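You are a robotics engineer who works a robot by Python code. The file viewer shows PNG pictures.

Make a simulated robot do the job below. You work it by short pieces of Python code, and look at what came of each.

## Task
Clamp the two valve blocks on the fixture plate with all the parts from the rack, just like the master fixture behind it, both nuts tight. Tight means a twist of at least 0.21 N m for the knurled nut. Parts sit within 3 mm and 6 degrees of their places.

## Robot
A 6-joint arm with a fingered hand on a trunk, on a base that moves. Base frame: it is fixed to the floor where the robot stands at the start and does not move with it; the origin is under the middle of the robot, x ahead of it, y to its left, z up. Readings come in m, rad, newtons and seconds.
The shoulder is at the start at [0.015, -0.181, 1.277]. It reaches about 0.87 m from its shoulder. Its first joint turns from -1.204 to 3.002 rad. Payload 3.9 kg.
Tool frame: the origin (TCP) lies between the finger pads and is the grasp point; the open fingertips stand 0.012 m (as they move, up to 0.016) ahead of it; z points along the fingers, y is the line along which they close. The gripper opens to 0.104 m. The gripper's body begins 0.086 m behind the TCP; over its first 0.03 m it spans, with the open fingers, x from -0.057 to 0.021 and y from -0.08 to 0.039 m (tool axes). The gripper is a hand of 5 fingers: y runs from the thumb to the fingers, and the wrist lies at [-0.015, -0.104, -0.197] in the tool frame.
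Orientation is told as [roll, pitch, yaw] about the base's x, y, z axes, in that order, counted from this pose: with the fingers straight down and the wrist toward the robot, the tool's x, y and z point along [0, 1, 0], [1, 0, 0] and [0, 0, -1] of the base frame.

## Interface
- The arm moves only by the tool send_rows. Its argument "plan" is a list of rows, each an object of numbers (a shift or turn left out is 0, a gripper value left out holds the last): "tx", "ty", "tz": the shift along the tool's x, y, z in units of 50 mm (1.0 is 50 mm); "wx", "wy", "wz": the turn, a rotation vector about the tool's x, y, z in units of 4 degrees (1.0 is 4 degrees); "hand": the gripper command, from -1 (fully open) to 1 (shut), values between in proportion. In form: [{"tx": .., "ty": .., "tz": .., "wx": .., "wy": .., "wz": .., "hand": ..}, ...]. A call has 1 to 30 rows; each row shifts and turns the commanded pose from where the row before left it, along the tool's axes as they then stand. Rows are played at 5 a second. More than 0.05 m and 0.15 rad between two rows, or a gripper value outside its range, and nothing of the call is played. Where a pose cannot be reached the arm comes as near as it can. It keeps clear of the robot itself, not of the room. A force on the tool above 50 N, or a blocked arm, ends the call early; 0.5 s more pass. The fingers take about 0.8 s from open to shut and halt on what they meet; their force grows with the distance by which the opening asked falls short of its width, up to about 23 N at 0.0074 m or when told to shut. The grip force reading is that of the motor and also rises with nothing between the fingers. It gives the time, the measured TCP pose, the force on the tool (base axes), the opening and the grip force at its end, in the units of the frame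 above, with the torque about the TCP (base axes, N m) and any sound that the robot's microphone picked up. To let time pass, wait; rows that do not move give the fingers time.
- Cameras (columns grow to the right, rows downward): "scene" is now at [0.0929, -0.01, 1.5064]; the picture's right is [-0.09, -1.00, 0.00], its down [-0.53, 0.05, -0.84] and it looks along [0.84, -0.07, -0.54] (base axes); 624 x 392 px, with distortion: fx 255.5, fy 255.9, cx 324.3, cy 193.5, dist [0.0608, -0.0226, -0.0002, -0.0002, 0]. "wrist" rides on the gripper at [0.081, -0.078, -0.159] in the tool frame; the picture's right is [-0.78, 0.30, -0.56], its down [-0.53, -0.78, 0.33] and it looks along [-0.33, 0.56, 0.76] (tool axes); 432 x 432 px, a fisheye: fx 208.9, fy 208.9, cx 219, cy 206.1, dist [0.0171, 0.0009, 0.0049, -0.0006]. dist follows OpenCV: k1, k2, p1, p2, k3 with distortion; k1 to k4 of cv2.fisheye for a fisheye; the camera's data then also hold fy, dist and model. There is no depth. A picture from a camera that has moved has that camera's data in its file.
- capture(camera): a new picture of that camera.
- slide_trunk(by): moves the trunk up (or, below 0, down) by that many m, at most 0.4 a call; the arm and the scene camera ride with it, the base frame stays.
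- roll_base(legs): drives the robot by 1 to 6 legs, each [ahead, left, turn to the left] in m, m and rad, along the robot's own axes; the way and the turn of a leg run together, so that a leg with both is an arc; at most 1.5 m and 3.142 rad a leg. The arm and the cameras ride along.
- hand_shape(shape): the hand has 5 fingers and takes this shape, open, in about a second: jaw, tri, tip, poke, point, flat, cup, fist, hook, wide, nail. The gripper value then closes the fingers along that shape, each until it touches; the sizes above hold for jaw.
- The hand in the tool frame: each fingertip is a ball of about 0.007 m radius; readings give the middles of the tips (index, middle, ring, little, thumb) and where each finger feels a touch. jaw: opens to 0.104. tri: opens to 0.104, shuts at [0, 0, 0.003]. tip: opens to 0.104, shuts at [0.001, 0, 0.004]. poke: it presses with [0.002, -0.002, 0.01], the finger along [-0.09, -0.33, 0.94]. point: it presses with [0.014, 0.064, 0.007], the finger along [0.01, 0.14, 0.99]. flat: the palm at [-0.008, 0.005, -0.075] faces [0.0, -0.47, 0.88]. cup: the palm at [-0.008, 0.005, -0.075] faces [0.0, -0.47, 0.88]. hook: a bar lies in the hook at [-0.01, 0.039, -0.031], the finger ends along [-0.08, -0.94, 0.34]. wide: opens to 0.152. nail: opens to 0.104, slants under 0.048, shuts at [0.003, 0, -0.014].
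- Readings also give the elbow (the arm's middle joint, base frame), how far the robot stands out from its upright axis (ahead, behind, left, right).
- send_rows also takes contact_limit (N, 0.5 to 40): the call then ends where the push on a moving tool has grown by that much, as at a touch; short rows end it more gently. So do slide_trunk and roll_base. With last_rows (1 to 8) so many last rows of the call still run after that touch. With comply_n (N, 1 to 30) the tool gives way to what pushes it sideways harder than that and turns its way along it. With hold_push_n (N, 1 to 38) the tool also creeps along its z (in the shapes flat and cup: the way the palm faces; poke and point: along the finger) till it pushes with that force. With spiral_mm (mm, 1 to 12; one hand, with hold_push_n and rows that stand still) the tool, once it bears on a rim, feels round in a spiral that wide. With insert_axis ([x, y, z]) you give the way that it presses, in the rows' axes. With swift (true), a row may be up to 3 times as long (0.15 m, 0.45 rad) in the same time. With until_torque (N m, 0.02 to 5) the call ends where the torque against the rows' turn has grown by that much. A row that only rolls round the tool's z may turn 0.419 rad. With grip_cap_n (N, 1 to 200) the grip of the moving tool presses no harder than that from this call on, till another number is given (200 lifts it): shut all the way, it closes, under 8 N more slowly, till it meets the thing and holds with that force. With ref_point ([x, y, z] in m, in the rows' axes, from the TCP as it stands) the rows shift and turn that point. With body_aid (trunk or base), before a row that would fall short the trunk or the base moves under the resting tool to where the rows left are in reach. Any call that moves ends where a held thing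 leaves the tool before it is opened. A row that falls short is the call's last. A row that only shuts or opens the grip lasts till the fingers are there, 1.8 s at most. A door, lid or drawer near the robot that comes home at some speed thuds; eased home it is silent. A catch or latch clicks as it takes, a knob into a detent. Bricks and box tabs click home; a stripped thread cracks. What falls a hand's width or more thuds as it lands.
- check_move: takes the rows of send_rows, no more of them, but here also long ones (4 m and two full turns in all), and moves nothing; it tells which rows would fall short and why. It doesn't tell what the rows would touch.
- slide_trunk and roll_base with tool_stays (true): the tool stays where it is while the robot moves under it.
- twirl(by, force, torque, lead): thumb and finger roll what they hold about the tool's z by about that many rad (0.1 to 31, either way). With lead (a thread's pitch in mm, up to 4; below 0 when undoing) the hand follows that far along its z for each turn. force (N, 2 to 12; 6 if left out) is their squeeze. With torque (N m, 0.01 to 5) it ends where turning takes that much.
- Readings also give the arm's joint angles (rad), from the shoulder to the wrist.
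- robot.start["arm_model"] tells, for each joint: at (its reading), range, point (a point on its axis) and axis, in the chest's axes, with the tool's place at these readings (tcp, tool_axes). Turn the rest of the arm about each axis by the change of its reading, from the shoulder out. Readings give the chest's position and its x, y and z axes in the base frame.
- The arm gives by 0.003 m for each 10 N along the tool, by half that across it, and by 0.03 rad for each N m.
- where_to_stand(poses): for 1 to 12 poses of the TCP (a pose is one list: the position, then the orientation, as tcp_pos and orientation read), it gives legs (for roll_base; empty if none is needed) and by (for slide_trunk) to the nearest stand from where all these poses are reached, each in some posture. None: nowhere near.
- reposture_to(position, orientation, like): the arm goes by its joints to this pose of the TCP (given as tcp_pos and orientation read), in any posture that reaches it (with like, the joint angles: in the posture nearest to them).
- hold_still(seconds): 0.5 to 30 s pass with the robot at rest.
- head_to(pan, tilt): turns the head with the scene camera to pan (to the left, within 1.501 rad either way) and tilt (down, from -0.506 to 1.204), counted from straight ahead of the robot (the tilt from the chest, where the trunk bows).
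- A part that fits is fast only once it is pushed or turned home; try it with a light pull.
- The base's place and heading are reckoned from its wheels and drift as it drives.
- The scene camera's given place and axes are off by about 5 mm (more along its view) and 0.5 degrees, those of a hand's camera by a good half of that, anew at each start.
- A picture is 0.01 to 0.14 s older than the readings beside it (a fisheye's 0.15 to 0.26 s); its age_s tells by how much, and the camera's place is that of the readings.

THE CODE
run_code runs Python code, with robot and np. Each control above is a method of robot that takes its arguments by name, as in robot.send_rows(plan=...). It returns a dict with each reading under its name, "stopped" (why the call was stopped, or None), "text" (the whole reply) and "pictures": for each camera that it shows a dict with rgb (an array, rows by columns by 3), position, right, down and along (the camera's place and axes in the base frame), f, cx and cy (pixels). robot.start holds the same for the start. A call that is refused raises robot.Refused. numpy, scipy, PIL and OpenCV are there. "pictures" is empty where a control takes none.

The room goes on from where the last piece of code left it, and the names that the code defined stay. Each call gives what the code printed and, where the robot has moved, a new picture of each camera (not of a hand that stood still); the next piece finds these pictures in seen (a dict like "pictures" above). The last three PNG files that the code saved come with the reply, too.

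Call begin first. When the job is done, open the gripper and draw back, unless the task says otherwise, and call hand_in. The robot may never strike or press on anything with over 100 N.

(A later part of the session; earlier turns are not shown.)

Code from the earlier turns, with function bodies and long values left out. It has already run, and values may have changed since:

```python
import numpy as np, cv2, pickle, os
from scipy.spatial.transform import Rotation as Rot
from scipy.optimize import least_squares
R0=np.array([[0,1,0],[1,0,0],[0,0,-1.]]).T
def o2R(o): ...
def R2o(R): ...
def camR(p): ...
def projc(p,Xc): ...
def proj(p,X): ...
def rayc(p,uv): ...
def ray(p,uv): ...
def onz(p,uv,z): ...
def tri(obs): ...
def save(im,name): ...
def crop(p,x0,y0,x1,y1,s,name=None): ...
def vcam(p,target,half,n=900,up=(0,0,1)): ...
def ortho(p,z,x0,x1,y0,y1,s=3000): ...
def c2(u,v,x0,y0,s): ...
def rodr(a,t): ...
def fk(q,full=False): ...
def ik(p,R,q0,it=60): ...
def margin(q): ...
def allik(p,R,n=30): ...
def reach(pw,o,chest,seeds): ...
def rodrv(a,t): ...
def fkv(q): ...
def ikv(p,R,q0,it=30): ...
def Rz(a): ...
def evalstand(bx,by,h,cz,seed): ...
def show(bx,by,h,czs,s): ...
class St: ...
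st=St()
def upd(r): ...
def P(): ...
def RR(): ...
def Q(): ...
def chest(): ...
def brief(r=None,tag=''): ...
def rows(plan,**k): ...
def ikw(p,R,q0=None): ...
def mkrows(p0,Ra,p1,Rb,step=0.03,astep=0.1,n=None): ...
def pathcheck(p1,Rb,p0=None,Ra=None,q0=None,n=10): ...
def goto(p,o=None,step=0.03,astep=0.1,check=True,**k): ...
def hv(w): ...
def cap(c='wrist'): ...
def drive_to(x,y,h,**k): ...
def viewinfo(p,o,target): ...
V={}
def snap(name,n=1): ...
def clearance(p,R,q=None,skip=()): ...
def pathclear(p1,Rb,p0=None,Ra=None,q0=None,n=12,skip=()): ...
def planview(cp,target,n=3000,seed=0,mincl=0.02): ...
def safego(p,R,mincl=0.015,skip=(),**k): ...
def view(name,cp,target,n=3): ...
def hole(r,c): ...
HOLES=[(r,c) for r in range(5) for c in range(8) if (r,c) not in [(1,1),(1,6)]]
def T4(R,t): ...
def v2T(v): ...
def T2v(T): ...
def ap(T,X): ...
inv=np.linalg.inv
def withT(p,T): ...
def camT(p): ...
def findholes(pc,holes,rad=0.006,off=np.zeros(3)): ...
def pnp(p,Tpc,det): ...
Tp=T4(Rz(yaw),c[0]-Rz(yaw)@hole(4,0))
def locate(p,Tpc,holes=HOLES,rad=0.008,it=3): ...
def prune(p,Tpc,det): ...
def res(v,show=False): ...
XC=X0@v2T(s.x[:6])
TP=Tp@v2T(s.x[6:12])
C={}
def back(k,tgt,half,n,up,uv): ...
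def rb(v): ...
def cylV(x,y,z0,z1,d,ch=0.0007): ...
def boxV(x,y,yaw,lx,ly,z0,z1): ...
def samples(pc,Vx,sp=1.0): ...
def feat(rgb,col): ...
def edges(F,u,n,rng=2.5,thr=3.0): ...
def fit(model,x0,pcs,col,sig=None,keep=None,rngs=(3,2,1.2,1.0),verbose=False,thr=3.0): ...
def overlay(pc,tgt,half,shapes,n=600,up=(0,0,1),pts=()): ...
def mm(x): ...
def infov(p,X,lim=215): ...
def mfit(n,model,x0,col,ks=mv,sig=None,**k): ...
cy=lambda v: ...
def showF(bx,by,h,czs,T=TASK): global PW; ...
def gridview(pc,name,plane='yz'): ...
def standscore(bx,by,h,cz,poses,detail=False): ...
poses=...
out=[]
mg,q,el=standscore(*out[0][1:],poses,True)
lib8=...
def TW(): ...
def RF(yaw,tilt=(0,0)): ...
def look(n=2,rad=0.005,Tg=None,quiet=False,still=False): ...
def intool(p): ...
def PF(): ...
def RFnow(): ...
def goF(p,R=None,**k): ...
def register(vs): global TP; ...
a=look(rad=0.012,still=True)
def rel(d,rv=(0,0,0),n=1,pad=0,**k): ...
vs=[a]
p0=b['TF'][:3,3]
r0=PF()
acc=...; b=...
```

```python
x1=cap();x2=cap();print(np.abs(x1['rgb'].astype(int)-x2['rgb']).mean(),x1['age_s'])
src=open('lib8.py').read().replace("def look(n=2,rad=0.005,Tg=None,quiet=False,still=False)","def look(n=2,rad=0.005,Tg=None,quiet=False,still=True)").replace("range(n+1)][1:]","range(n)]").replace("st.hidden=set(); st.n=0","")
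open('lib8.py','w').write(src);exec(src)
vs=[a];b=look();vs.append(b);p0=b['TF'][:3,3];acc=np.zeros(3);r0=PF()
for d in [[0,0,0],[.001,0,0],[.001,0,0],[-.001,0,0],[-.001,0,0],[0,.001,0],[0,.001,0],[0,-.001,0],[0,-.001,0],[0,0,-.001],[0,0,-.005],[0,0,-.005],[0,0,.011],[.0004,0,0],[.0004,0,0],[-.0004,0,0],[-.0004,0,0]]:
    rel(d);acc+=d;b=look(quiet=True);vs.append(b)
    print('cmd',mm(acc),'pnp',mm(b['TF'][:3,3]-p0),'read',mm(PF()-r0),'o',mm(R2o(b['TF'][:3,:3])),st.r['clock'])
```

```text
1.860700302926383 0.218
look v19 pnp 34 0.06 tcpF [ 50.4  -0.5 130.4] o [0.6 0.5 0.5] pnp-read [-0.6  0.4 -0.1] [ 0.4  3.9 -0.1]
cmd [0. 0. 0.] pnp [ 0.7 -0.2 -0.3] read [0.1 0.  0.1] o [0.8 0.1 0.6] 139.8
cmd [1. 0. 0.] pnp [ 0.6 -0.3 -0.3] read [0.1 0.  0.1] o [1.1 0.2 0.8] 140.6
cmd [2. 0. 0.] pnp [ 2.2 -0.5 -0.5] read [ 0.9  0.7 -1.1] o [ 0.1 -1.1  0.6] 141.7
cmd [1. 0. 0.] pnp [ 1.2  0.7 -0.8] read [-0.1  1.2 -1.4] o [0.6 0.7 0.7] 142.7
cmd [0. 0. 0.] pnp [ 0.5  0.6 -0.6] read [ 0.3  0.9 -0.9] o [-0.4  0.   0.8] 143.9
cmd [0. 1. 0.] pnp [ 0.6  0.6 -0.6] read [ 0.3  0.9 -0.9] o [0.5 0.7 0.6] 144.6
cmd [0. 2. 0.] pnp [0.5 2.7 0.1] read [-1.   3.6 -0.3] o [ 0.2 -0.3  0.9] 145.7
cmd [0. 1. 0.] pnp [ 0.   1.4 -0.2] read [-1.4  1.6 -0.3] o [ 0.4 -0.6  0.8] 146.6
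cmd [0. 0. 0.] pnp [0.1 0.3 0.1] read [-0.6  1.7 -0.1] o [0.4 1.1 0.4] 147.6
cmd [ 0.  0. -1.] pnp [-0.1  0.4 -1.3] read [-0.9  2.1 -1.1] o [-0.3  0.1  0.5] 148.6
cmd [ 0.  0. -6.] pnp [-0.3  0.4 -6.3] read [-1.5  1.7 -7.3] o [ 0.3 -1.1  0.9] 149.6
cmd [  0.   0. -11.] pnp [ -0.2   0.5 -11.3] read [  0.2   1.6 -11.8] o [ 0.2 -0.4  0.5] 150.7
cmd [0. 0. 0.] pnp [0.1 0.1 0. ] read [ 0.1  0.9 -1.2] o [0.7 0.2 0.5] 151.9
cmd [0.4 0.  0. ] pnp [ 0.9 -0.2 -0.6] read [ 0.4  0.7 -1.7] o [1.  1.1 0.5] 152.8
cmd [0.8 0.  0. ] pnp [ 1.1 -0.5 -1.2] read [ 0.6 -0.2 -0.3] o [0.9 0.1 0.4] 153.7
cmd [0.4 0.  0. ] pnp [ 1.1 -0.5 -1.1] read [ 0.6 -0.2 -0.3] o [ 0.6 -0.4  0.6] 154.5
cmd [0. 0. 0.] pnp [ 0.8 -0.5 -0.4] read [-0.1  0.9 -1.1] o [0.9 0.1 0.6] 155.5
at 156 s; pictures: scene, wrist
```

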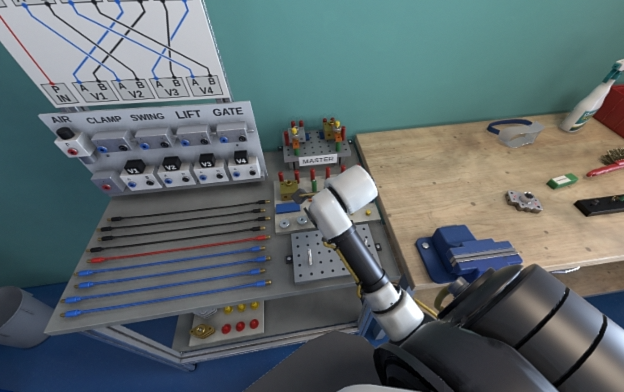

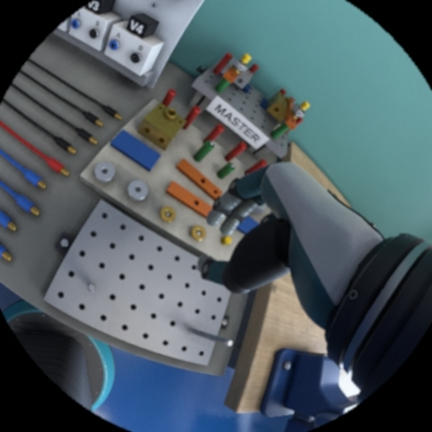

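```python
register(vs[:1]+vs[1::3])
lib9=r'''
def handpts(op,shape='tri'):
    a=op/2*1000+7;S=[]
    def chain(tag,*pts):
        pts=np.array(pts,float)
        for A,B in zip(pts[:-1],pts[1:]):
            for s in np.linspace(0,1,6): S.append((tag,A+(B-A)*s))
    xi=9 if shape=='tri' else 0.5
    chain('index',[xi,a,4,7],[xi+1,a+10,-10,8],[xi+2,a+16,-36,8.5],[13,32,-82,10])
    if shape=='tri': chain('middle',[-9,a,4,7],[-9,a+11,-10,8],[-9,a+26,-34,8.5],[-8,32,-82,10])
    else: chain('middle',[-8,32,-82,10],[-8,27,-33,8.5],[-9,1,-32,8],[-9,-4,-48,7])
    chain('ring',[-28,30,-80,10],[-27,25,-35,8.5],[-26,0,-37,8],[-25,-7,-56,7])
    chain('little',[-48,28,-82,10],[-44,22,-44,8],[-40,0,-45,8],[-36,-8,-62,7])
    chain('thumb',[0,-a,4,7.5],[1,-a-11,-17,9.5],[3,-a-16,-52,13],[5,-30,-92,16])
    for x in [10,-10,-28,-45]: chain('palm',[x,28,-87,13],[x*0.7-3,-50,-118,17])
    chain('wrist',[-15,-58,-130,33],[-15,-104,-197,38]);chain('wrist',[-15,-104,-197,45],[30,-104,-197,45],[-90,-104,-197,50])
    chain('cam',[20,-70,-150,8],[81,-78,-165,10]);S.append(('cam',np.array([85,-85,-170,26.])))
    return [s[0] for s in S],np.array([s[1] for s in S])/1000
ENV={'rack':('b',.2025,0,0,.235,.33,-.03,0),'plate':('b',0,0,0,.154,.244,-.03,0),'table':('b',.22,.3,0,.7,.95,-.1,-.02),'bench':('b',.2,-.8,0,.75,1.24,-.1,.03),
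'mplate':('b',.42,0,0,.156,.246,-.03,.076),'mL':('b',.42,.075,0,.145,.024,.07,.123),'mR':('b',.42,-.075,0,.145,.024,.07,.135),'mLn':('c',.39,.075,.032,.1,.165),'mRn':('c',.39,-.075,.032,.1,.177),'mback':('b',.46,0,0,.08,.23,.07,.135),
'panel':('b',.40,.5,0,.135,.62,-.03,.7),'valves':('b',.315,.5,0,.05,.6,.02,.27),'vise':('b',-.09,-.36,0,.3,.22,-.1,.125),
'studL':('c',-.03,.075,.006,0,.084),'studR':('c',-.03,-.075,.006,0,.096),
'parL':('b',.1775,.1245,0,.036,.08,0,.01),'parR':('b',.1775,-.1245,0,.036,.08,0,.01),'brass':('b',.2422,.1146,0,.056,.06,0,.038),'alu':('b',.2427,-.1016,0.01,.056,.06,0,.026),
'brassboss':('c',.258,.1146,.024,0,.044),'aluboss':('c',.258,-.1016,.024,0,.032),'sA':('b',.2015,.0058,-.128,.022,.094,0,.01),'sB':('b',.1553,0,0,.022,.094,0,.01),
'postT':('c',.245,.028,.017,0,.052),'postS':('c',.245,-.028,.017,0,.04),'w0':('c',.11,.028,.024,0,.012),'w1':('c',.11,-.028,.024,0,.012),'nut0':('c',.11,.14,.031,0,.016),'nut1':('c',.1157,.084,.031,0,.016),'cap0':('c',.1257,-.0805,.016,0,.015),'cap1':('c',.1163,-.1335,.016,0,.015)}
for i in range(6): ENV['pin%d'%i]=('c',.295,.14-.056*i,.016,0,.056)
def sdist(o,X):
    if o[0]=='b':
        L=(X-[o[1],o[2],(o[6]+o[7])/2])@Rz(o[3]);d=np.abs(L)-[o[4]/2,o[5]/2,(o[7]-o[6])/2]
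    else: d=np.c_[np.hypot(X[:,0]-o[1],X[:,1]-o[2])-o[3]/2,np.abs(X[:,2]-(o[4]+o[5])/2)-(o[5]-o[4])/2]
    return np.linalg.norm(np.maximum(d,0),axis=1)+np.minimum(d.max(1),0)
def gap(p,R,op,shape='tri',skip=(),n=4):
    R=RF(R) if np.isscalar(R) else R;tags,H=handpts(op,shape);X=np.array(p)+H[:,:3]@R.T;out=[]
    for k,o in ENV.items():
        if k in skip: continue
        d=sdist(o,X)-H[:,3];i=d.argmin();out.append((round(float(d[i])*1000,1),k,tags[i]))
    return sorted(out)[:n]
def reachF(p,R):
    R=RF(R) if np.isscalar(R) else R;m,q,el=pathcheck(ap(TP,p),TP[:3,:3]@R);return round(float(m),2),round(float(q[3]),2),ap(inv(TP),el).round(3)
def sync(): st.T=inv(TP)@TW()
def mv(p=None,R=None,step=0.03,astep=0.1,n=None,check=True,pad=0,hand=None,**k):
    """move to a pose in the plate frame, from the estimated pose"""
    p0,Ra=st.T[:3,3],st.T[:3,:3];p=p0 if p is None else np.array(p,float);R=Ra if R is None else (RF(R) if np.isscalar(R) else R)
    if check and (np.linalg.norm(p-p0)>0.01 or np.abs(R-Ra).max()>0.03):
        m=reachF(p,R)
        if m[0]<0.02 or m[1]<0.15: raise Exception('reach %s'%(m,))
    pl=mkrows(p0,Ra,p,R,step,astep,n)+[{'tx':0} for i in range(pad)]
    if hand is not None: pl[0]['hand']=hand
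    for i in range(0,len(pl),30):
        r=rows(pl[i:i+30],**k)
        if r['stopped']: sync();print('STOPPED:',r['stopped'],'at',mm(PF()));return r
    st.T=T4(R,p);e=PF()-p
    if np.linalg.norm(e)>0.004 or 'hold_push_n' in k or 'comply_n' in k:
        print('  off by',mm(e));sync()
    return r
def dmv(d,**k): return mv(st.T[:3,3]+np.array(d,float),**k)
def see(g=0.75,**k):
    q=look(**k)
    if q['ok']: st.T=st.T@v2T(g*T2v(inv(st.T)@q['TF']))
    else:
        st.T=st.T@v2T(0.25*T2v(inv(st.T)@q['TF']));q.update(withT(q,st.T@XC));q['TF']=st.T.copy()
    return q
def grip(w,**k):
    return rows([{'hand':hv(w)}]*2,**k)
def tips(): return mm(np.array(st.r['fingertips'])[[0,1,4]]).tolist()
'''
open('lib9.py','w').write(lib9); exec(lib9)
h=np.pi/2
for p in [[.1755,.1245,.012],[.1755,-.1245,.012],[.028,.06,.012],[.028,-.06,.012],[.028,.06,.06],[.028,-.06,.06]]:
    print(p,gap(p,h,0.09,skip=('parL','parR')),reachF(p,h))
```

```text
TP [ 1.0645 -0.0208  0.8673  0.003  -0.001  -0.0474] change [ 0.6  0.5 -0.2  0.2 -4.4  0.3] rms 0.4
[0.1755, 0.1245, 0.012] [(0.5, 'rack', 'thumb'), (6.8, 'brass', 'ring'), (14.6, 'sB', 'thumb'), (18.3, 'sA', 'thumb')] (0.35, 0.98, array([-0.119, -0.025,  0.247]))
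[0.1755, -0.1245, 0.012] [(-14.3, 'bench', 'thumb'), (1.0, 'rack', 'index'), (11.6, 'sB', 'index'), (15.8, 'alu', 'ring')] (0.32, 0.82, array([-0.111, -0.167,  0.283]))
[0.028, 0.06, 0.012] [(0.5, 'plate', 'thumb'), (20.5, 'table', 'thumb'), (36.1, 'studL', 'palm'), (41.0, 'nut1', 'little')] (0.3, 1.82, array([-0.253, -0.15 ,  0.178]))
[0.028, -0.06, 0.012] [(0.5, 'plate', 'thumb'), (20.5, 'table', 'thumb'), (36.5, 'studR', 'palm'), (41.7, 'rack', 'middle')] (0.28, 1.8, array([-0.247, -0.28 ,  0.26 ]))
[0.028, 0.06, 0.06] [(48.5, 'plate', 'thumb'), (51.4, 'studL', 'index'), (66.8, 'rack', 'middle'), (67.4, 'nut0', 'middle')] (0.28, 1.94, array([-0.24 , -0.166,  0.188]))
[0.028, -0.06, 0.06] [(48.5, 'plate', 'thumb'), (56.2, 'studR', 'thumb'), (63.8, 'bench', 'thumb'), (66.8, 'rack', 'middle')] (0.26, 1.92, array([-0.233, -0.311,  0.305]))
at 156 s; pictures: none, as the robot has not moved
```

```python
def lineov(pc,tgt,half,lines,n=700,up=(1,0,0)):
    q=vcam(pc,tgt,half,n=n,up=up);im=q['rgb'].copy()
    for (a,b),c in lines:
        u=proj(q,np.array([a,b]));cv2.line(im,tuple((u[0]*16).astype(int).tolist()),tuple((u[1]*16).astype(int).tolist()),c,1,cv2.LINE_AA,4)
    return im
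L=[(([.05,-.182,.027],[.3,-.182,.027]),(255,0,255)),(([.05,-.2,.027],[.3,-.2,.027]),(0,255,255)),(([.085,-.165,0],[.32,-.165,0]),(255,255,0))]
C['r3']=withT(V['r3'],inv(Tp@v2T(np.array([0.003,-0.0039,-0.0044,0.0028,0.0034,-0.0042])))@T4(V['r3']['R'],V['r3']['tcp'])@XC)
save(np.hstack([lineov(C[k],[.17,-.17,.01],0.1,L,n=620) for k in ['p7','p1','r3']]),'a.png')
print([mm(C[k]['position']) for k in ['p7','p1','r3']])
```

```text
[array([ 89.1, -62.6, 328.1]), array([ 39.9,   0.2, 279.2]), array([ 111.5, -118.3,  230.3])]
at 156 s; pictures: a.png
```

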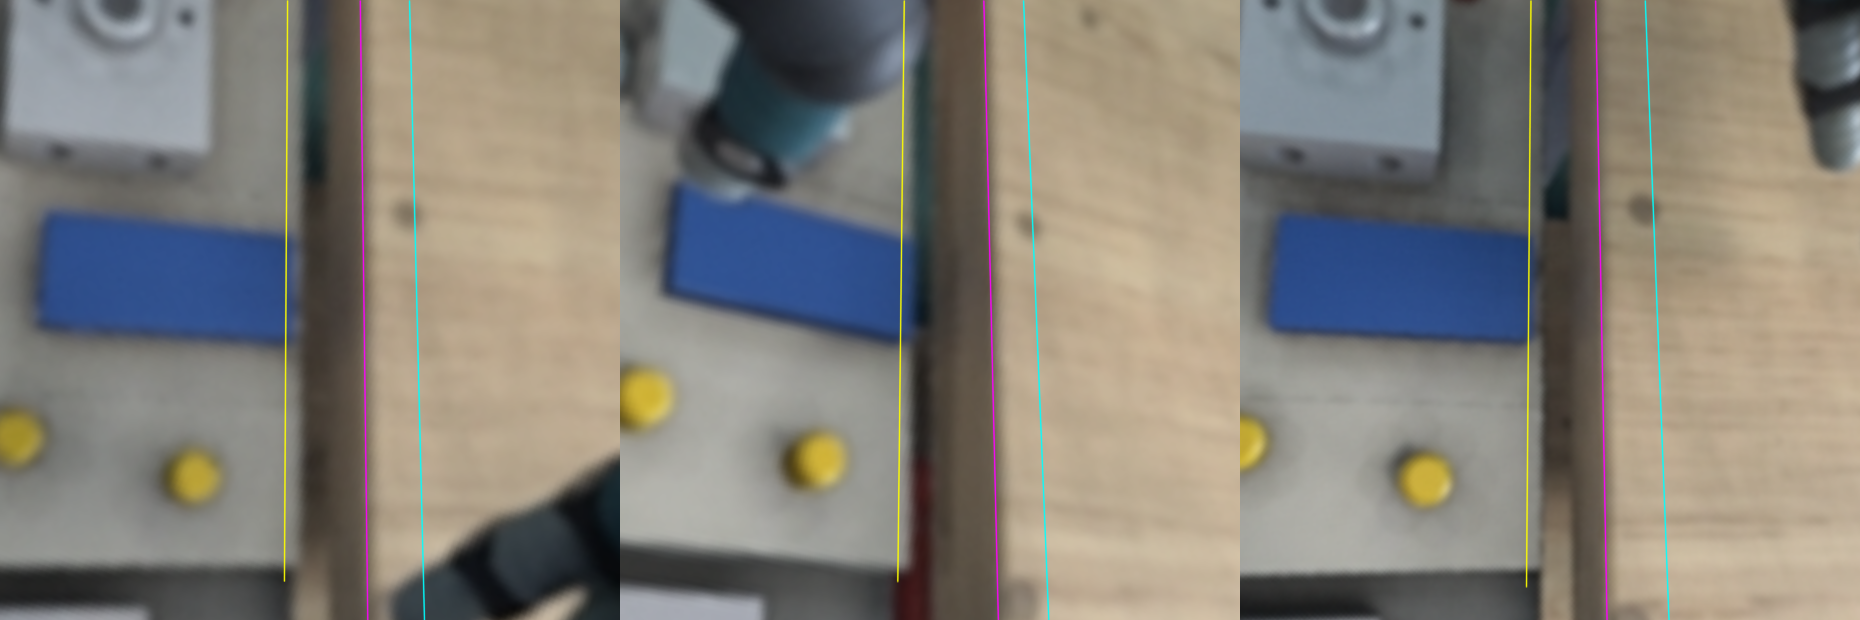

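```python
ENV['rack']=('b',.2025,0,0,.235,.34,-.03,0);ENV['bench']=('b',.2,-.803,0,.75,1.24,-.1,.028)
sync();see()
mv([.12,.08,.14],0.8);grip(0.094);mv([.1755,.1245,.11],h);a=see()
mv([.1755,.1245,.035],h);a=see();brief();print(tips())
def shapeof(k):
    o=ENV[k];return boxV(*o[1:]) if o[0]=='b' else cylV(o[1],o[2],o[4],o[5],o[3])
def showtool(q,shapes=(),name='a.png',half=0.07,n=900,dz=0.0,pts=()):
    T=q['TF'];tp=ap(T,q['tips'][[0,1,4]]);im=overlay(q,ap(T,[0,0,dz]),half,list(shapes),n=n,pts=list(tp)+list(pts))
    if name: save(im,name)
    return im
showtool(a,[shapeof('parL'),shapeof('brass')],half=0.09)
```

```text
look v37 pnp 34 0.06 tcpF [ 51.1  -1.  129.7] o [0.7 0.6 0.6] pnp-read [ 0.6 -0.6  0.6] [0.7 0.7 0.2]
look v38 pnp 17 0.05 tcpF [174.4 122.8 108.4] o [   7.5   -3.3 1569. ] pnp-read [ 1.3 -1.1  0.4] [ 2.4 -1.4  1.6]
look v39 pnp 10 0.04 tcpF [176.7 122.9  35.2] o [   1.7    7.  1568.6] pnp-read [ 0.  -0.2  0.9] [ 1.  -2.3  1.2]
 t 164.4 p [1.2468, 0.0937, 0.9022] o [0.003, 0.005, 1.52] F [0.46, 0.2, 0.09] M [0.02, 0.02, 0.0] op 0.0947 g 0.0 
[[9.0, 53.8, 4.5], [-9.0, 54.0, 3.7], [0.0, -55.3, 3.8]]
at 164 s; pictures: scene, wrist, a.png
```

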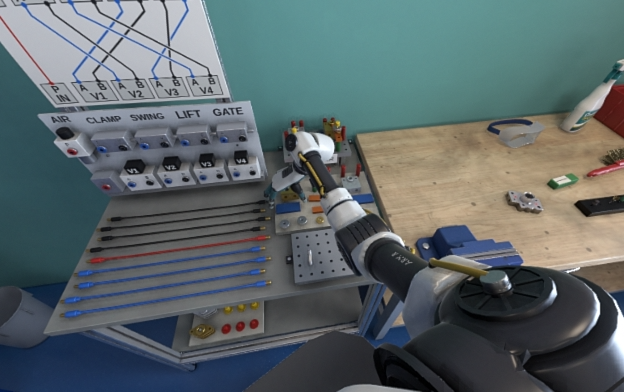

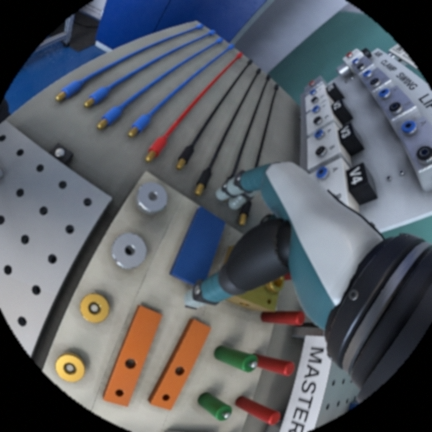

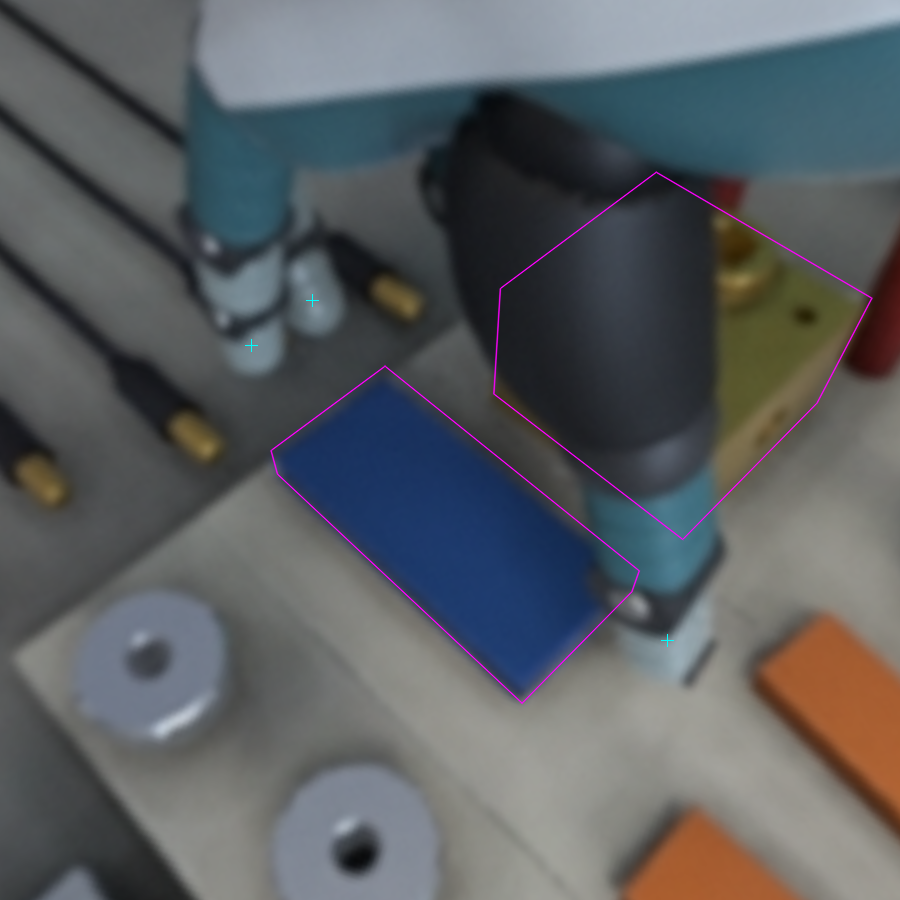

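```python
mv([.1765,.1245,.02],h);a=see()
r=mv([.1765,.1245,.007],h,step=0.002,contact_limit=3);brief();a=see();brief();print(tips())
showtool(a,[shapeof('parL'),shapeof('brass')],half=0.09)
```

```text
look v40 pnp 9 0.04 tcpF [176.9 124.7  20.6] o [   2.1   -0.6 1568.4] pnp-read [ 0.2 -0.2  0.1] [ 0.6 -0.9  1. ]
 t 167.2 p [1.2468, 0.0967, 0.8761] o [-0.006, -0.002, 1.528] F [-0.6, 1.0, 2.2] M [-0.15, 0.01, 0.03] op 0.0947 g 0.1 
    >> touch: [-, -, -, -, [-0.0001, -0.0555, 0.0088]]
look v41 pnp 7 0.03 tcpF [176.5 125.5   7.4] o [  -6.7    3.  1576.6] pnp-read [-0.1 -0.4 -0.8] [ 0.1 -3.7  0.3]
 t 167.7 p [1.2469, 0.0966, 0.8761] o [-0.004, 0.0, 1.529] F [0.44, 0.22, 2.51] M [-0.12, 0.02, -0.02] op 0.0947 g 0.1 
    >> touch: [-, -, -, -, [0.0004, -0.0544, 0.0087]]
[[9.0, 53.8, 4.5], [-9.0, 54.0, 3.7], [0.0, -55.3, 3.8]]
at 168 s; pictures: scene, wrist, a.png
```

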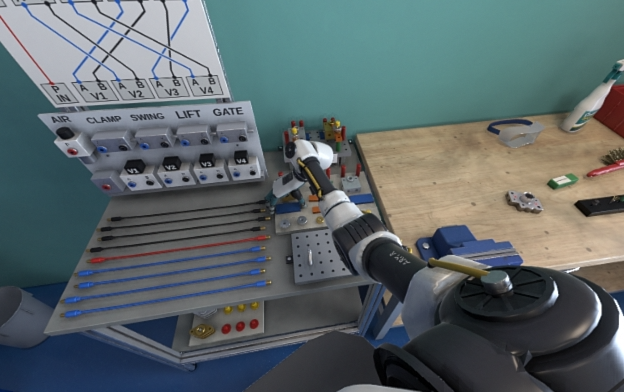

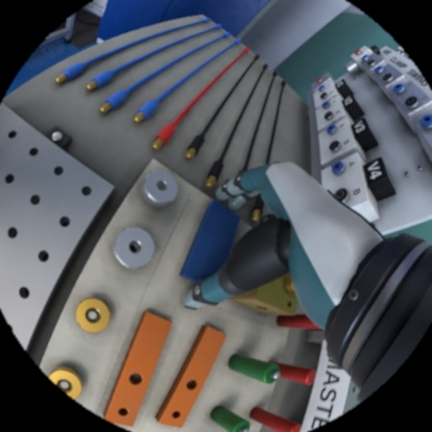

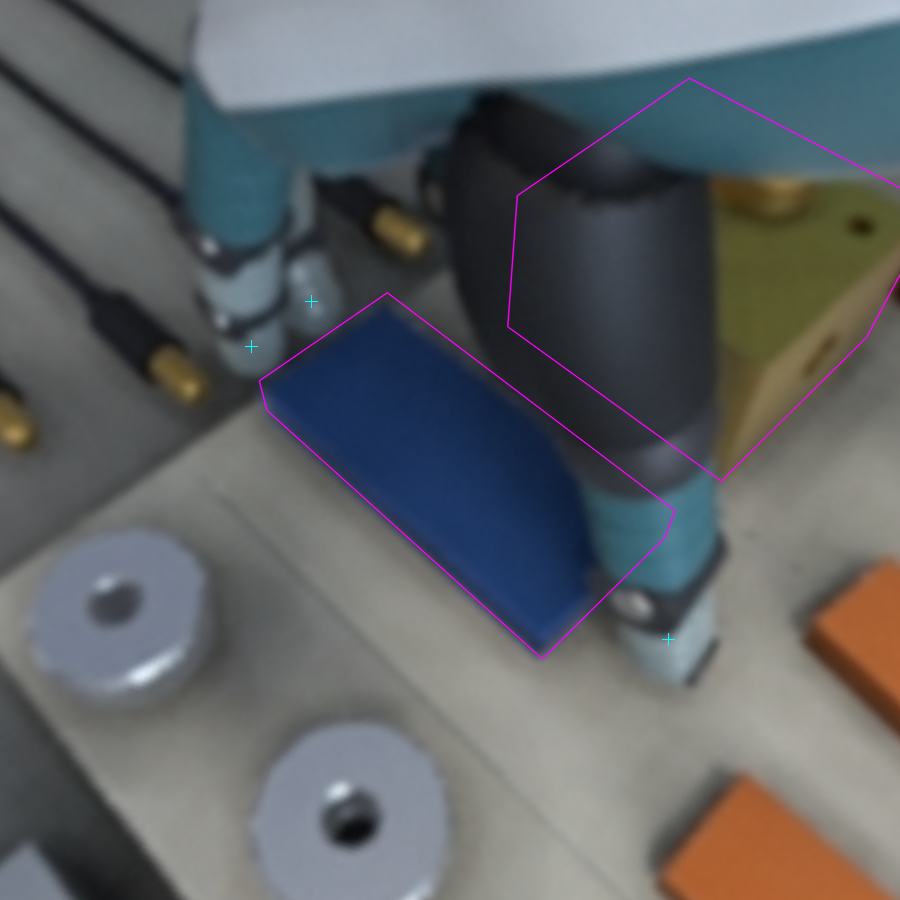

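```python
dmv([0,0,0.0025]);upd(robot.hold_still(seconds=0.5));brief()
r=rows([{'hand':hv(0.086)},{'hand':hv(0.082)},{'hand':hv(0.079)},{'hand':hv(0.076)},{'hand':1},{'hand':1},{'hand':1}]);brief();print(tips())
a=see();T_pick=st.T.copy()
for i in range(3):
    r=dmv([0,0,0.003],pad=2);brief()
a2=see();print(tips())
save(np.hstack([showtool(a,[shapeof('parL')],None,n=800),showtool(a2,[ap(a2['TF']@inv(a['TF']),shapeof('parL'))],None,n=800)]),'a.png')
```

```text
t 168.9 p [1.2465, 0.0968, 0.8763] o [-0.004, -0.003, 1.528] F [0.2, 0.32, 0.13] M [-0.02, 0.02, 0.0] op 0.0943 g 0.2 
    >> touch: [-, -, -, -, [0.0002, -0.055, 0.0101]]
 t 170.9 p [1.247, 0.0954, 0.8776] o [-0.006, 0.0, 1.528] F [-0.13, -1.61, 2.31] M [-0.18, 0.04, -0.01] op 0.0824 g 22.9 
    >> touch: [[0.0083, 0.0394, 0.0048], [-0.0094, 0.0399, 0.0034], -, -, [0.001, -0.0423, 0.0051]]
[[7.9, 44.2, 4.9], [-9.1, 45.2, 4.4], [0.2, -45.4, 4.7]]
look v42 pnp 7 0.04 tcpF [177.6 125.4   9.9] o [  -7.7    3.9 1576.5] pnp-read [0.7 0.6 0.1] [-0.9 -2.7  1.1]
 t 172.3 p [1.2462, 0.0964, 0.8789] o [-0.006, -0.001, 1.529] F [-0.05, -2.76, -1.55] M [-0.02, -0.02, -0.01] op 0.0819 g 23.2 
    >> touch: [[0.0078, 0.0398, 0.0052], [-0.0091, 0.0401, 0.0043], -, -, [0.0004, -0.0393, 0.0051]]
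 t 173.0 p [1.2465, 0.0968, 0.8828] o [-0.006, -0.001, 1.529] F [0.02, -2.2, -1.72] M [-0.05, 0.02, 0.02] op 0.0819 g 22.6 
    >> touch: [[0.0084, 0.0396, 0.0049], [-0.0088, 0.0397, 0.0039], -, -, [0.0007, -0.0402, 0.0039]]
 t 173.7 p [1.246, 0.0961, 0.8853] o [-0.006, -0.001, 1.529] F [0.28, -2.72, -1.66] M [-0.09, 0.0, 0.02] op 0.0819 g 23.2 
    >> touch: [[0.008, 0.04, 0.0049], [-0.0087, 0.0398, 0.0042], -, -, [-0.0006, -0.0404, 0.0032]]
look v43 pnp 7 0.05 tcpF [177.1 125.7  18.1] o [  -6.6    0.5 1576.8] pnp-read [1.3 0.2 0.7] [ 1.5 -1.6  0.5]
[[7.9, 44.2, 4.9], [-9.1, 45.2, 4.4], [0.2, -45.4, 4.7]]
at 174 s; pictures: scene, wrist, a.png
```

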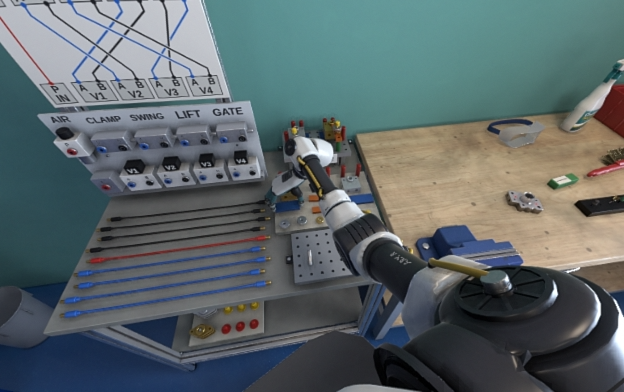

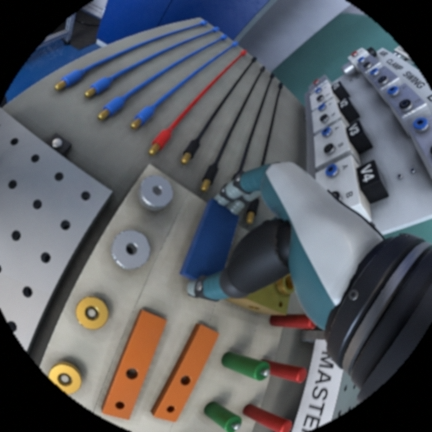

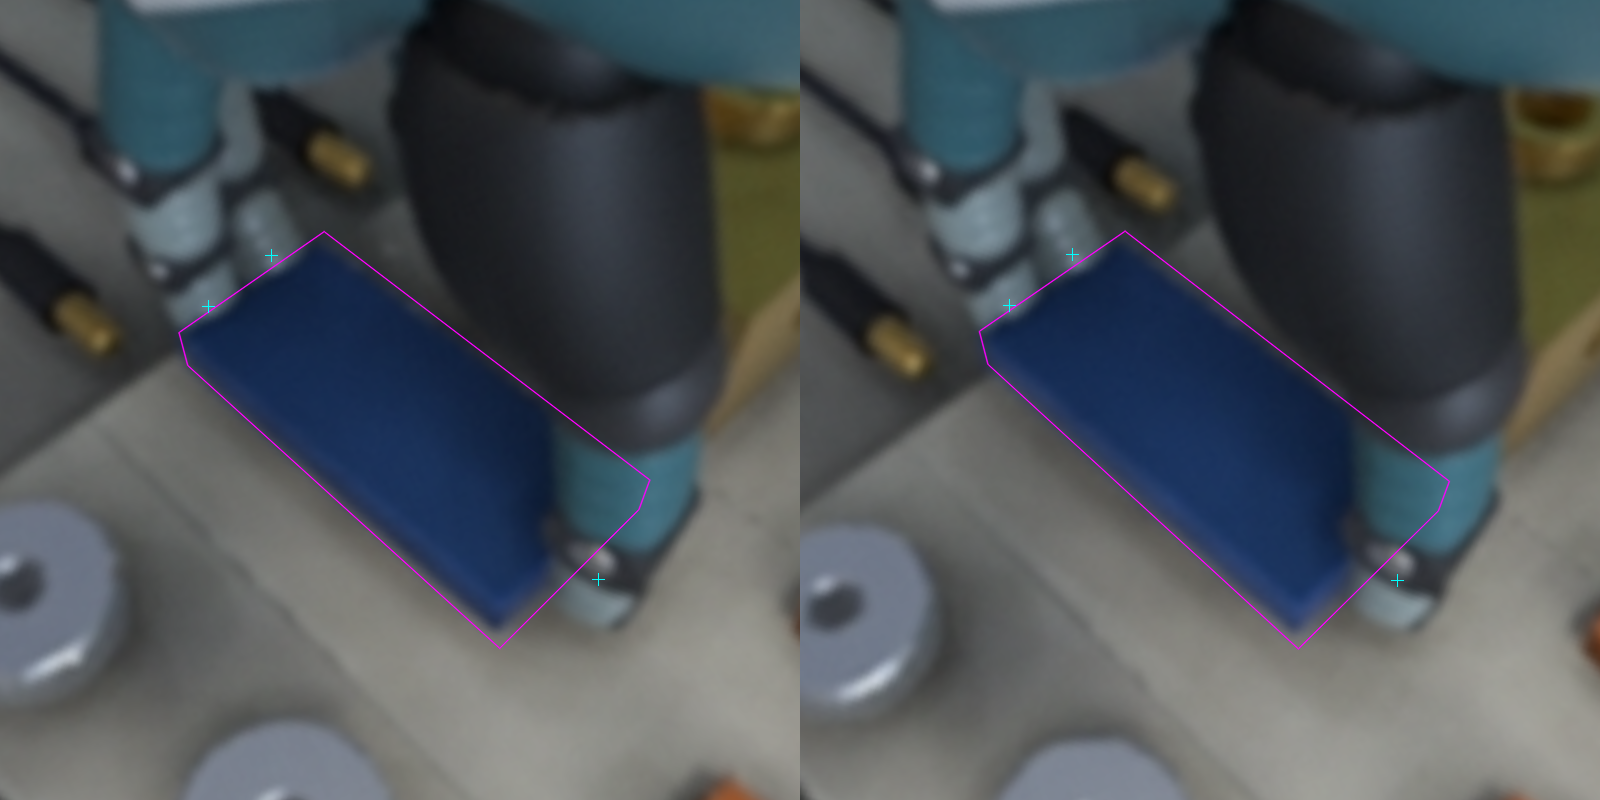

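```python
for i in range(5):
    r=dmv([0,0,0.003],pad=2);print(mm(st.T[:3,3]),r.get('mean force'),r['moment'])
dmv([0,0,0.03],step=0.01);dmv([-0.03,0,0.04],step=0.01);a3=see();brief();print(tips())
showtool(a3,[ap(a3['TF']@inv(a['TF']),shapeof('parL'))],'a.png',n=800)
b=look(quiet=True);crop(b,110,170,260,330,6,'b.png');
```

```text
[177.1 125.6  21.3] [0.16, -0.23, -0.29] [0.0, -0.02, 0.01]
[177.1 125.6  24.3] [0.08, -0.05, -0.81] [0.0, 0.02, 0.02]
[177.1 125.6  27.3] [0.41, 0.4, -1.06] [0.01, -0.01, 0.01]
[177.1 125.6  30.3] [-0.11, 0.22, -0.88] [-0.01, -0.02, 0.02]
[177.1 125.6  33.3] [-0.41, 0.01, -0.73] [-0.03, 0.02, -0.04]
look v44 pnp 19 0.05 tcpF [148.  126.3 103.5] o [  -6.9   -2.6 1576.9] pnp-read [ 1.4 -0.5 -0.3] [ 2.6 -1.8  0.5]
 t 182.0 p [1.2169, 0.0985, 0.9717] o [-0.006, -0.003, 1.529] F [-0.21, 0.02, -1.04] M [-0.01, 0.0, -0.01] op 0.0822 g 23.3 
    >> touch: [[0.0078, 0.0411, 0.0043], [-0.0078, 0.0412, 0.0035], -, -, [0.0001, -0.0391, 0.004]]
[[8.3, 45.1, 4.8], [-8.4, 44.8, 4.0], [-0.5, -44.7, 3.8]]
at 183 s; pictures: scene, wrist, a.png, b.png
```

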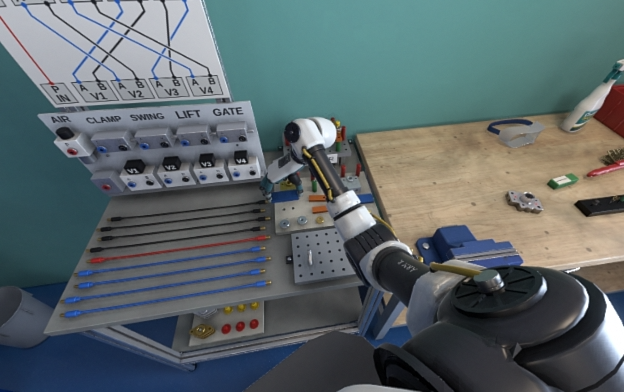

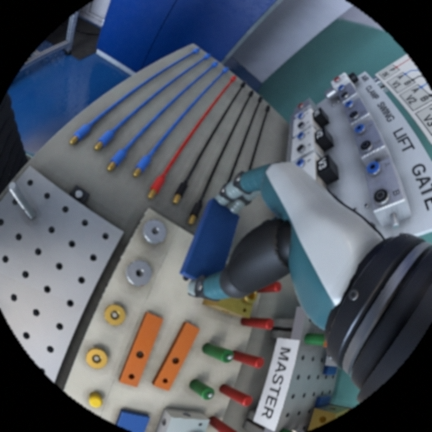

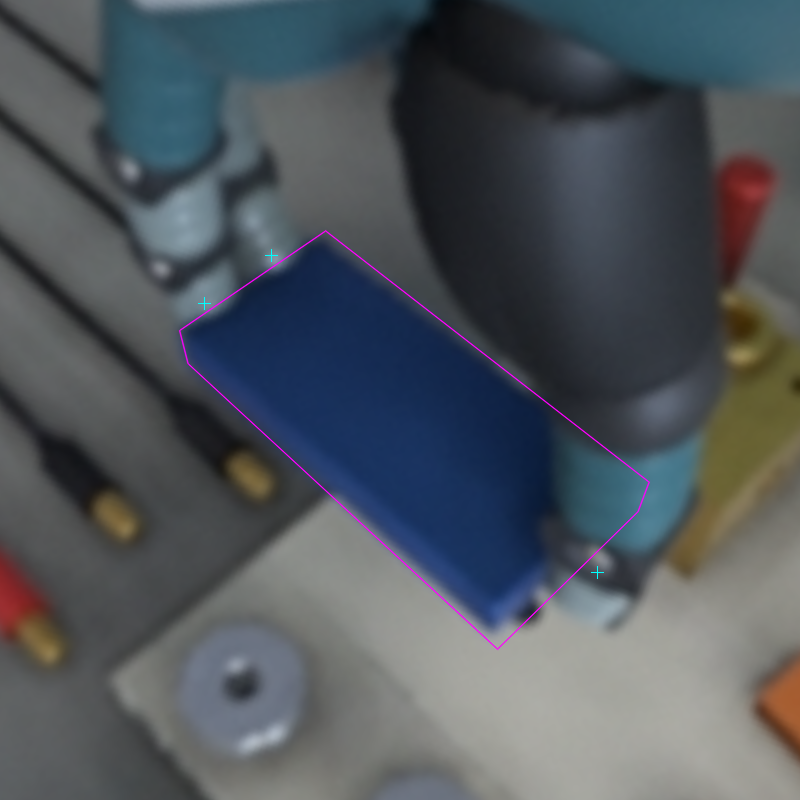

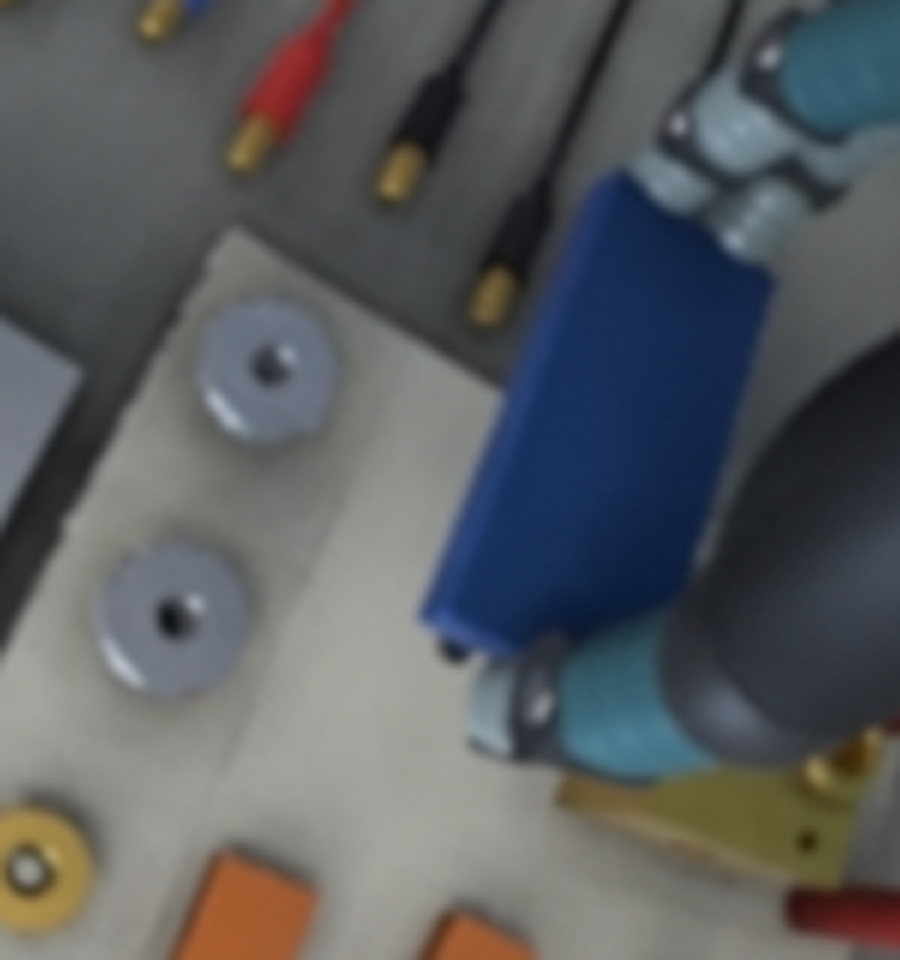

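```python
mv([.08,.03,.13],1.0);a4=see();mv([.12,0.02,.14],0.3);a5=see()
ims=[ortho(x,0,.14,.215,.07,.18,8000) for x in (a4,a5)];save(np.hstack(ims),'a.png')
def darkspot(pc,X,rad=0.005):
    global hole
    old=hole
    try:
        hole=lambda *a:np.array(X,float);d=findholes(pc,[(0,0)],rad)
    finally: hole=old
    return (onz(pc,d[0][1],X[2]),d[0][2]) if d else None
for x in (a3,a4,a5):
    for y in [.1545,.1395,.1095,.0945]:
        d=darkspot(x,[.1775,y,0])
        if d: print(y,mm(d[0]),mm(d[1]))
```

```text
look v46 pnp 36 0.07 tcpF [ 79.4  30.5 131.2] o [   1.4   -2.2 1000.2] pnp-read [-0.6 -0.6 -0.6] [ 1.5 -1.9 -0.2]
look v47 pnp 36 0.05 tcpF [119.5  18.9 139.6] o [ -3.7   2.3 296.2] pnp-read [ 0.7 -0.4  1.6] [ 2.4 -8.2  0.8]
0.1395 [176.  139.3   0. ] 7.5
0.1395 [177.1 139.8   0. ] 7.3
0.1095 [177.2 110.    0. ] 7.5
at 188 s; pictures: scene, wrist, a.png
```

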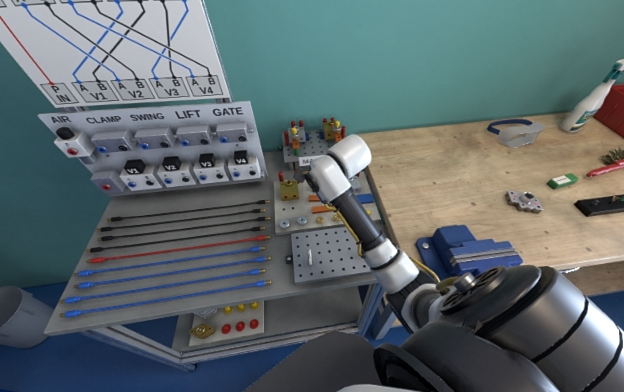

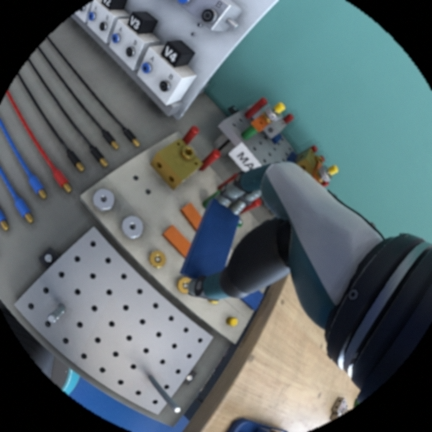

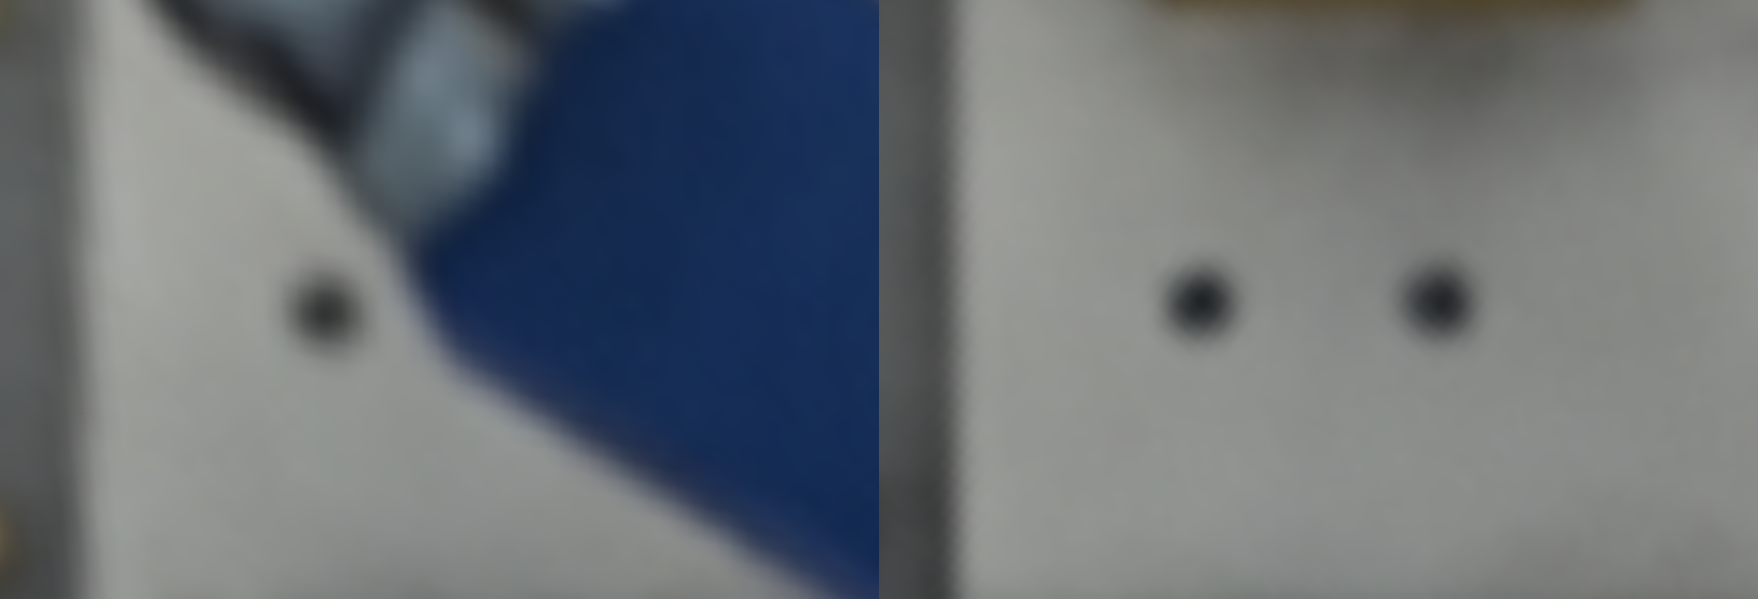

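```python
Rp=Rot.from_euler('xyz',[-0.0065,0.002,1.5765]).as_matrix()@R0
tgt=np.array([.0302,-.0597,0])
def servo(p,R,tol=0.0005,it=4):
    for i in range(it):
        mv(p,R);q=see(quiet=True);e=q['TF'][:3,3]-p
        if np.abs(e[:2]).max()<tol and np.abs(e[2])<0.001: break
    print('servo',i+1,'pnp' if q['ok'] else 'NO-PNP',len(q['det']),'err',mm(e),'rot',mm(Rot.from_matrix(q['TF'][:3,:3]@(RF(R) if np.isscalar(R) else R).T).as_rotvec()));return q
mv([.05,-.06,.13],Rp);mv(tgt+[0,0,.06],Rp);see()
b=servo(tgt+[0,0,.027],Rp)
showtool(b,[boxV(.03,-.06,0,.036,.08,.0171,.0271)],'a.png',n=800)
def down(z,lim=3,step=0.002,**k):
    p=st.T[:3,3].copy();p[2]=z;r=mv(p,None,step=step,contact_limit=lim,check=False,**k);upd(robot.hold_still(seconds=0.5));print('down ->',mm(PF()),'F',st.r['mean force'],'M',st.r['moment'],[l for l in r['text'].split('\n') if 'sound' in l.lower() or 'heard' in l]);return r
r=down(0.008,3);brief(r);c=see()
```

```text
look v48 pnp 24 0.05 tcpF [ 28.4 -59.5  60.5] o [  -7.8   -2.5 1575.8] pnp-read [ 0.8 -0.5 -0.2] [ 2.5 -4.8 -1.6]
servo 2 pnp 24 err [ 0.3  0.1 -0.4] rot [-2.2  2.1 -1.1]
STOPPED: stopped in row 4: the force on the tool changed by as much as was asked; the commanded pose now lies on the row's line, as far along as the tool got at [ 31.1 -59.9  23.6]
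down -> [ 31.1 -59.8  23.8] F [-0.25, -0.03, -0.41] M [0.03, 0.02, 0.02] []
 t 197.6 p [1.0927, -0.0822, 0.8907] o [0.002, 0.004, 1.53] F [-0.4, -0.4, -0.4] M [0.04, 0.02, 0.03] op 0.0816 g 22.9 STOP:stopped in row 4: the force on the tool changed by as much as was asked; the commanded pose now lies on the row's line, as far along as the tool got
    >> touch: [[0.0091, 0.0411, 0.0051], [-0.0096, 0.0415, 0.0022], -, -, [0.0001, -0.0392, 0.0042]]
    >> stopped in row 4: the force on the tool changed by as much as was asked; the commanded pose now lies on the row's line, as far along as the tool got
look v51 pnp 24 0.06 tcpF [ 30.8 -59.9  23.4] o [  -5.6    4.7 1575.8] pnp-read [-0.3 -0.1 -0.4] [ 2.4 -6.6 -1.5]
at 199 s; pictures: scene, wrist, a.png
```

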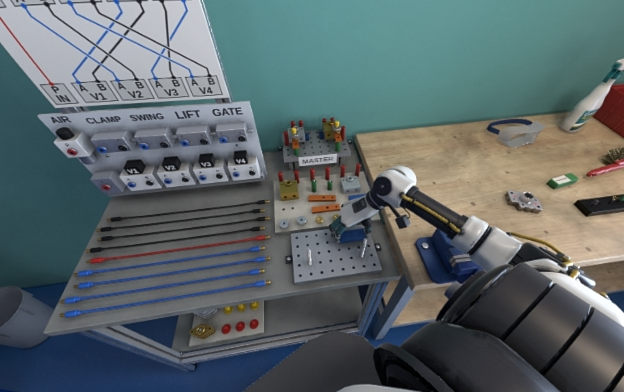

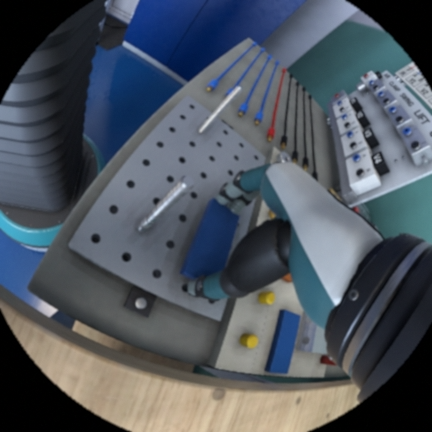

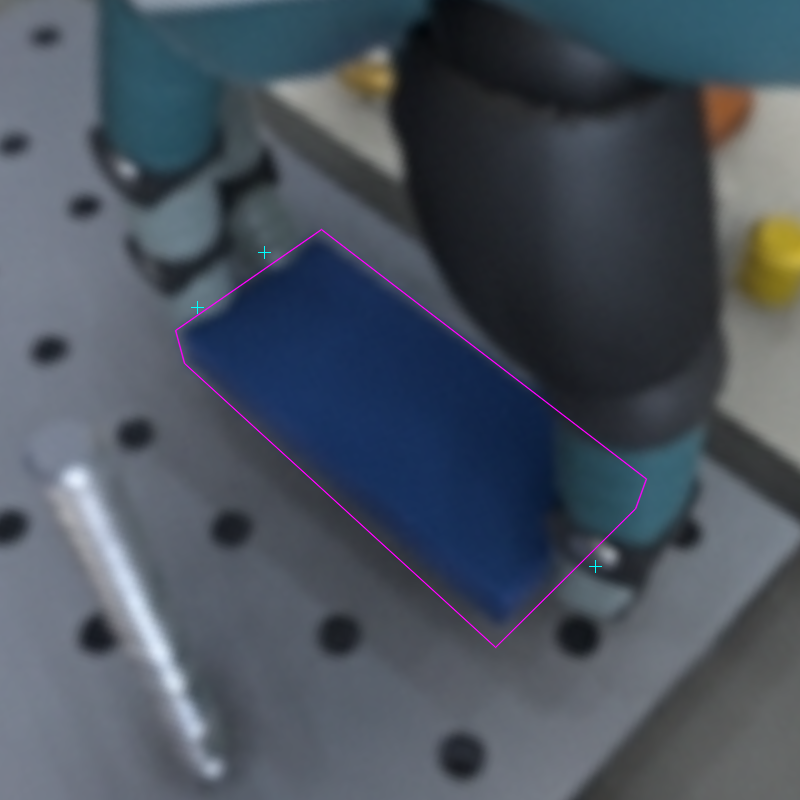

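```python
def posed(Vx,c,v):
    return (Vx-c)@Rot.from_rotvec(v[3:6]).as_matrix().T+c+v[:3]
B0=ap(inv(a['TF']),boxV(.177,.125,0,.035,.079,0,.01));c0=B0.mean(0);print(mm(c0))
def keep_par(p,X,u,n): return ~((X[:,1]<-0.02)&(X[:,0]<0.008))&~((X[:,1]>0.036)&(X[:,0]<0.015)&(X[:,0]>-0.015))
ims=[]
for nm,x in [('pick',a),('lift',a2),('a3',a3),('a5',a5),('hover',b),('touch',c)]:
    v,inf=fit(lambda v:posed(B0,c0,v),np.zeros(6),[intool(x)],'blue',sig=[.002,.002,.0005,.02,.02,.03],keep=keep_par)
    print(nm,mm(v),inf['n'],inf['rms'],mm(inf['sd']))
    ims.append(overlay(intool(x),[0,0,0.005],0.055,[posed(B0,c0,v),B0],n=600,up=(0,0,-1)))
save(np.vstack([np.hstack(ims[:3]),np.hstack(ims[3:])]),'a.png')
```

```text
[ 0.6 -0.3  4.9]
pick [ -0.6   0.7   0.1  20.6 111.  -10.9] 154 0.24 [ 0.3  0.3  0.6 11.  17.1  5.2]
lift [-1.1  1.1  1.7 24.6 40.4 -7.9] 155 0.19 [ 0.4  0.4  0.9 12.1 19.8  5. ]
a3 [ -1.5   1.7   2.5  19.6   4.2 -13. ] 153 0.21 [ 0.4  0.4  0.9 12.7 25.4  5.3]
a5 [-1.   0.9  0.2  4.  94.1 -7.2] 155 0.29 [ 0.3  0.4  0.7 10.6 19.4  5.4]
hover [ -2.5   2.1   2.7  25.6   4.6 -22.3] 152 0.29 [ 0.3  0.4  0.8 10.9 18.3  5. ]
touch [ -0.8   1.1  -0.   11.8 103.9  -2.9] 156 0.23 [ 0.3  0.3  0.6 11.4 16.5  5.5]
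at 199 s; pictures: a.png
```

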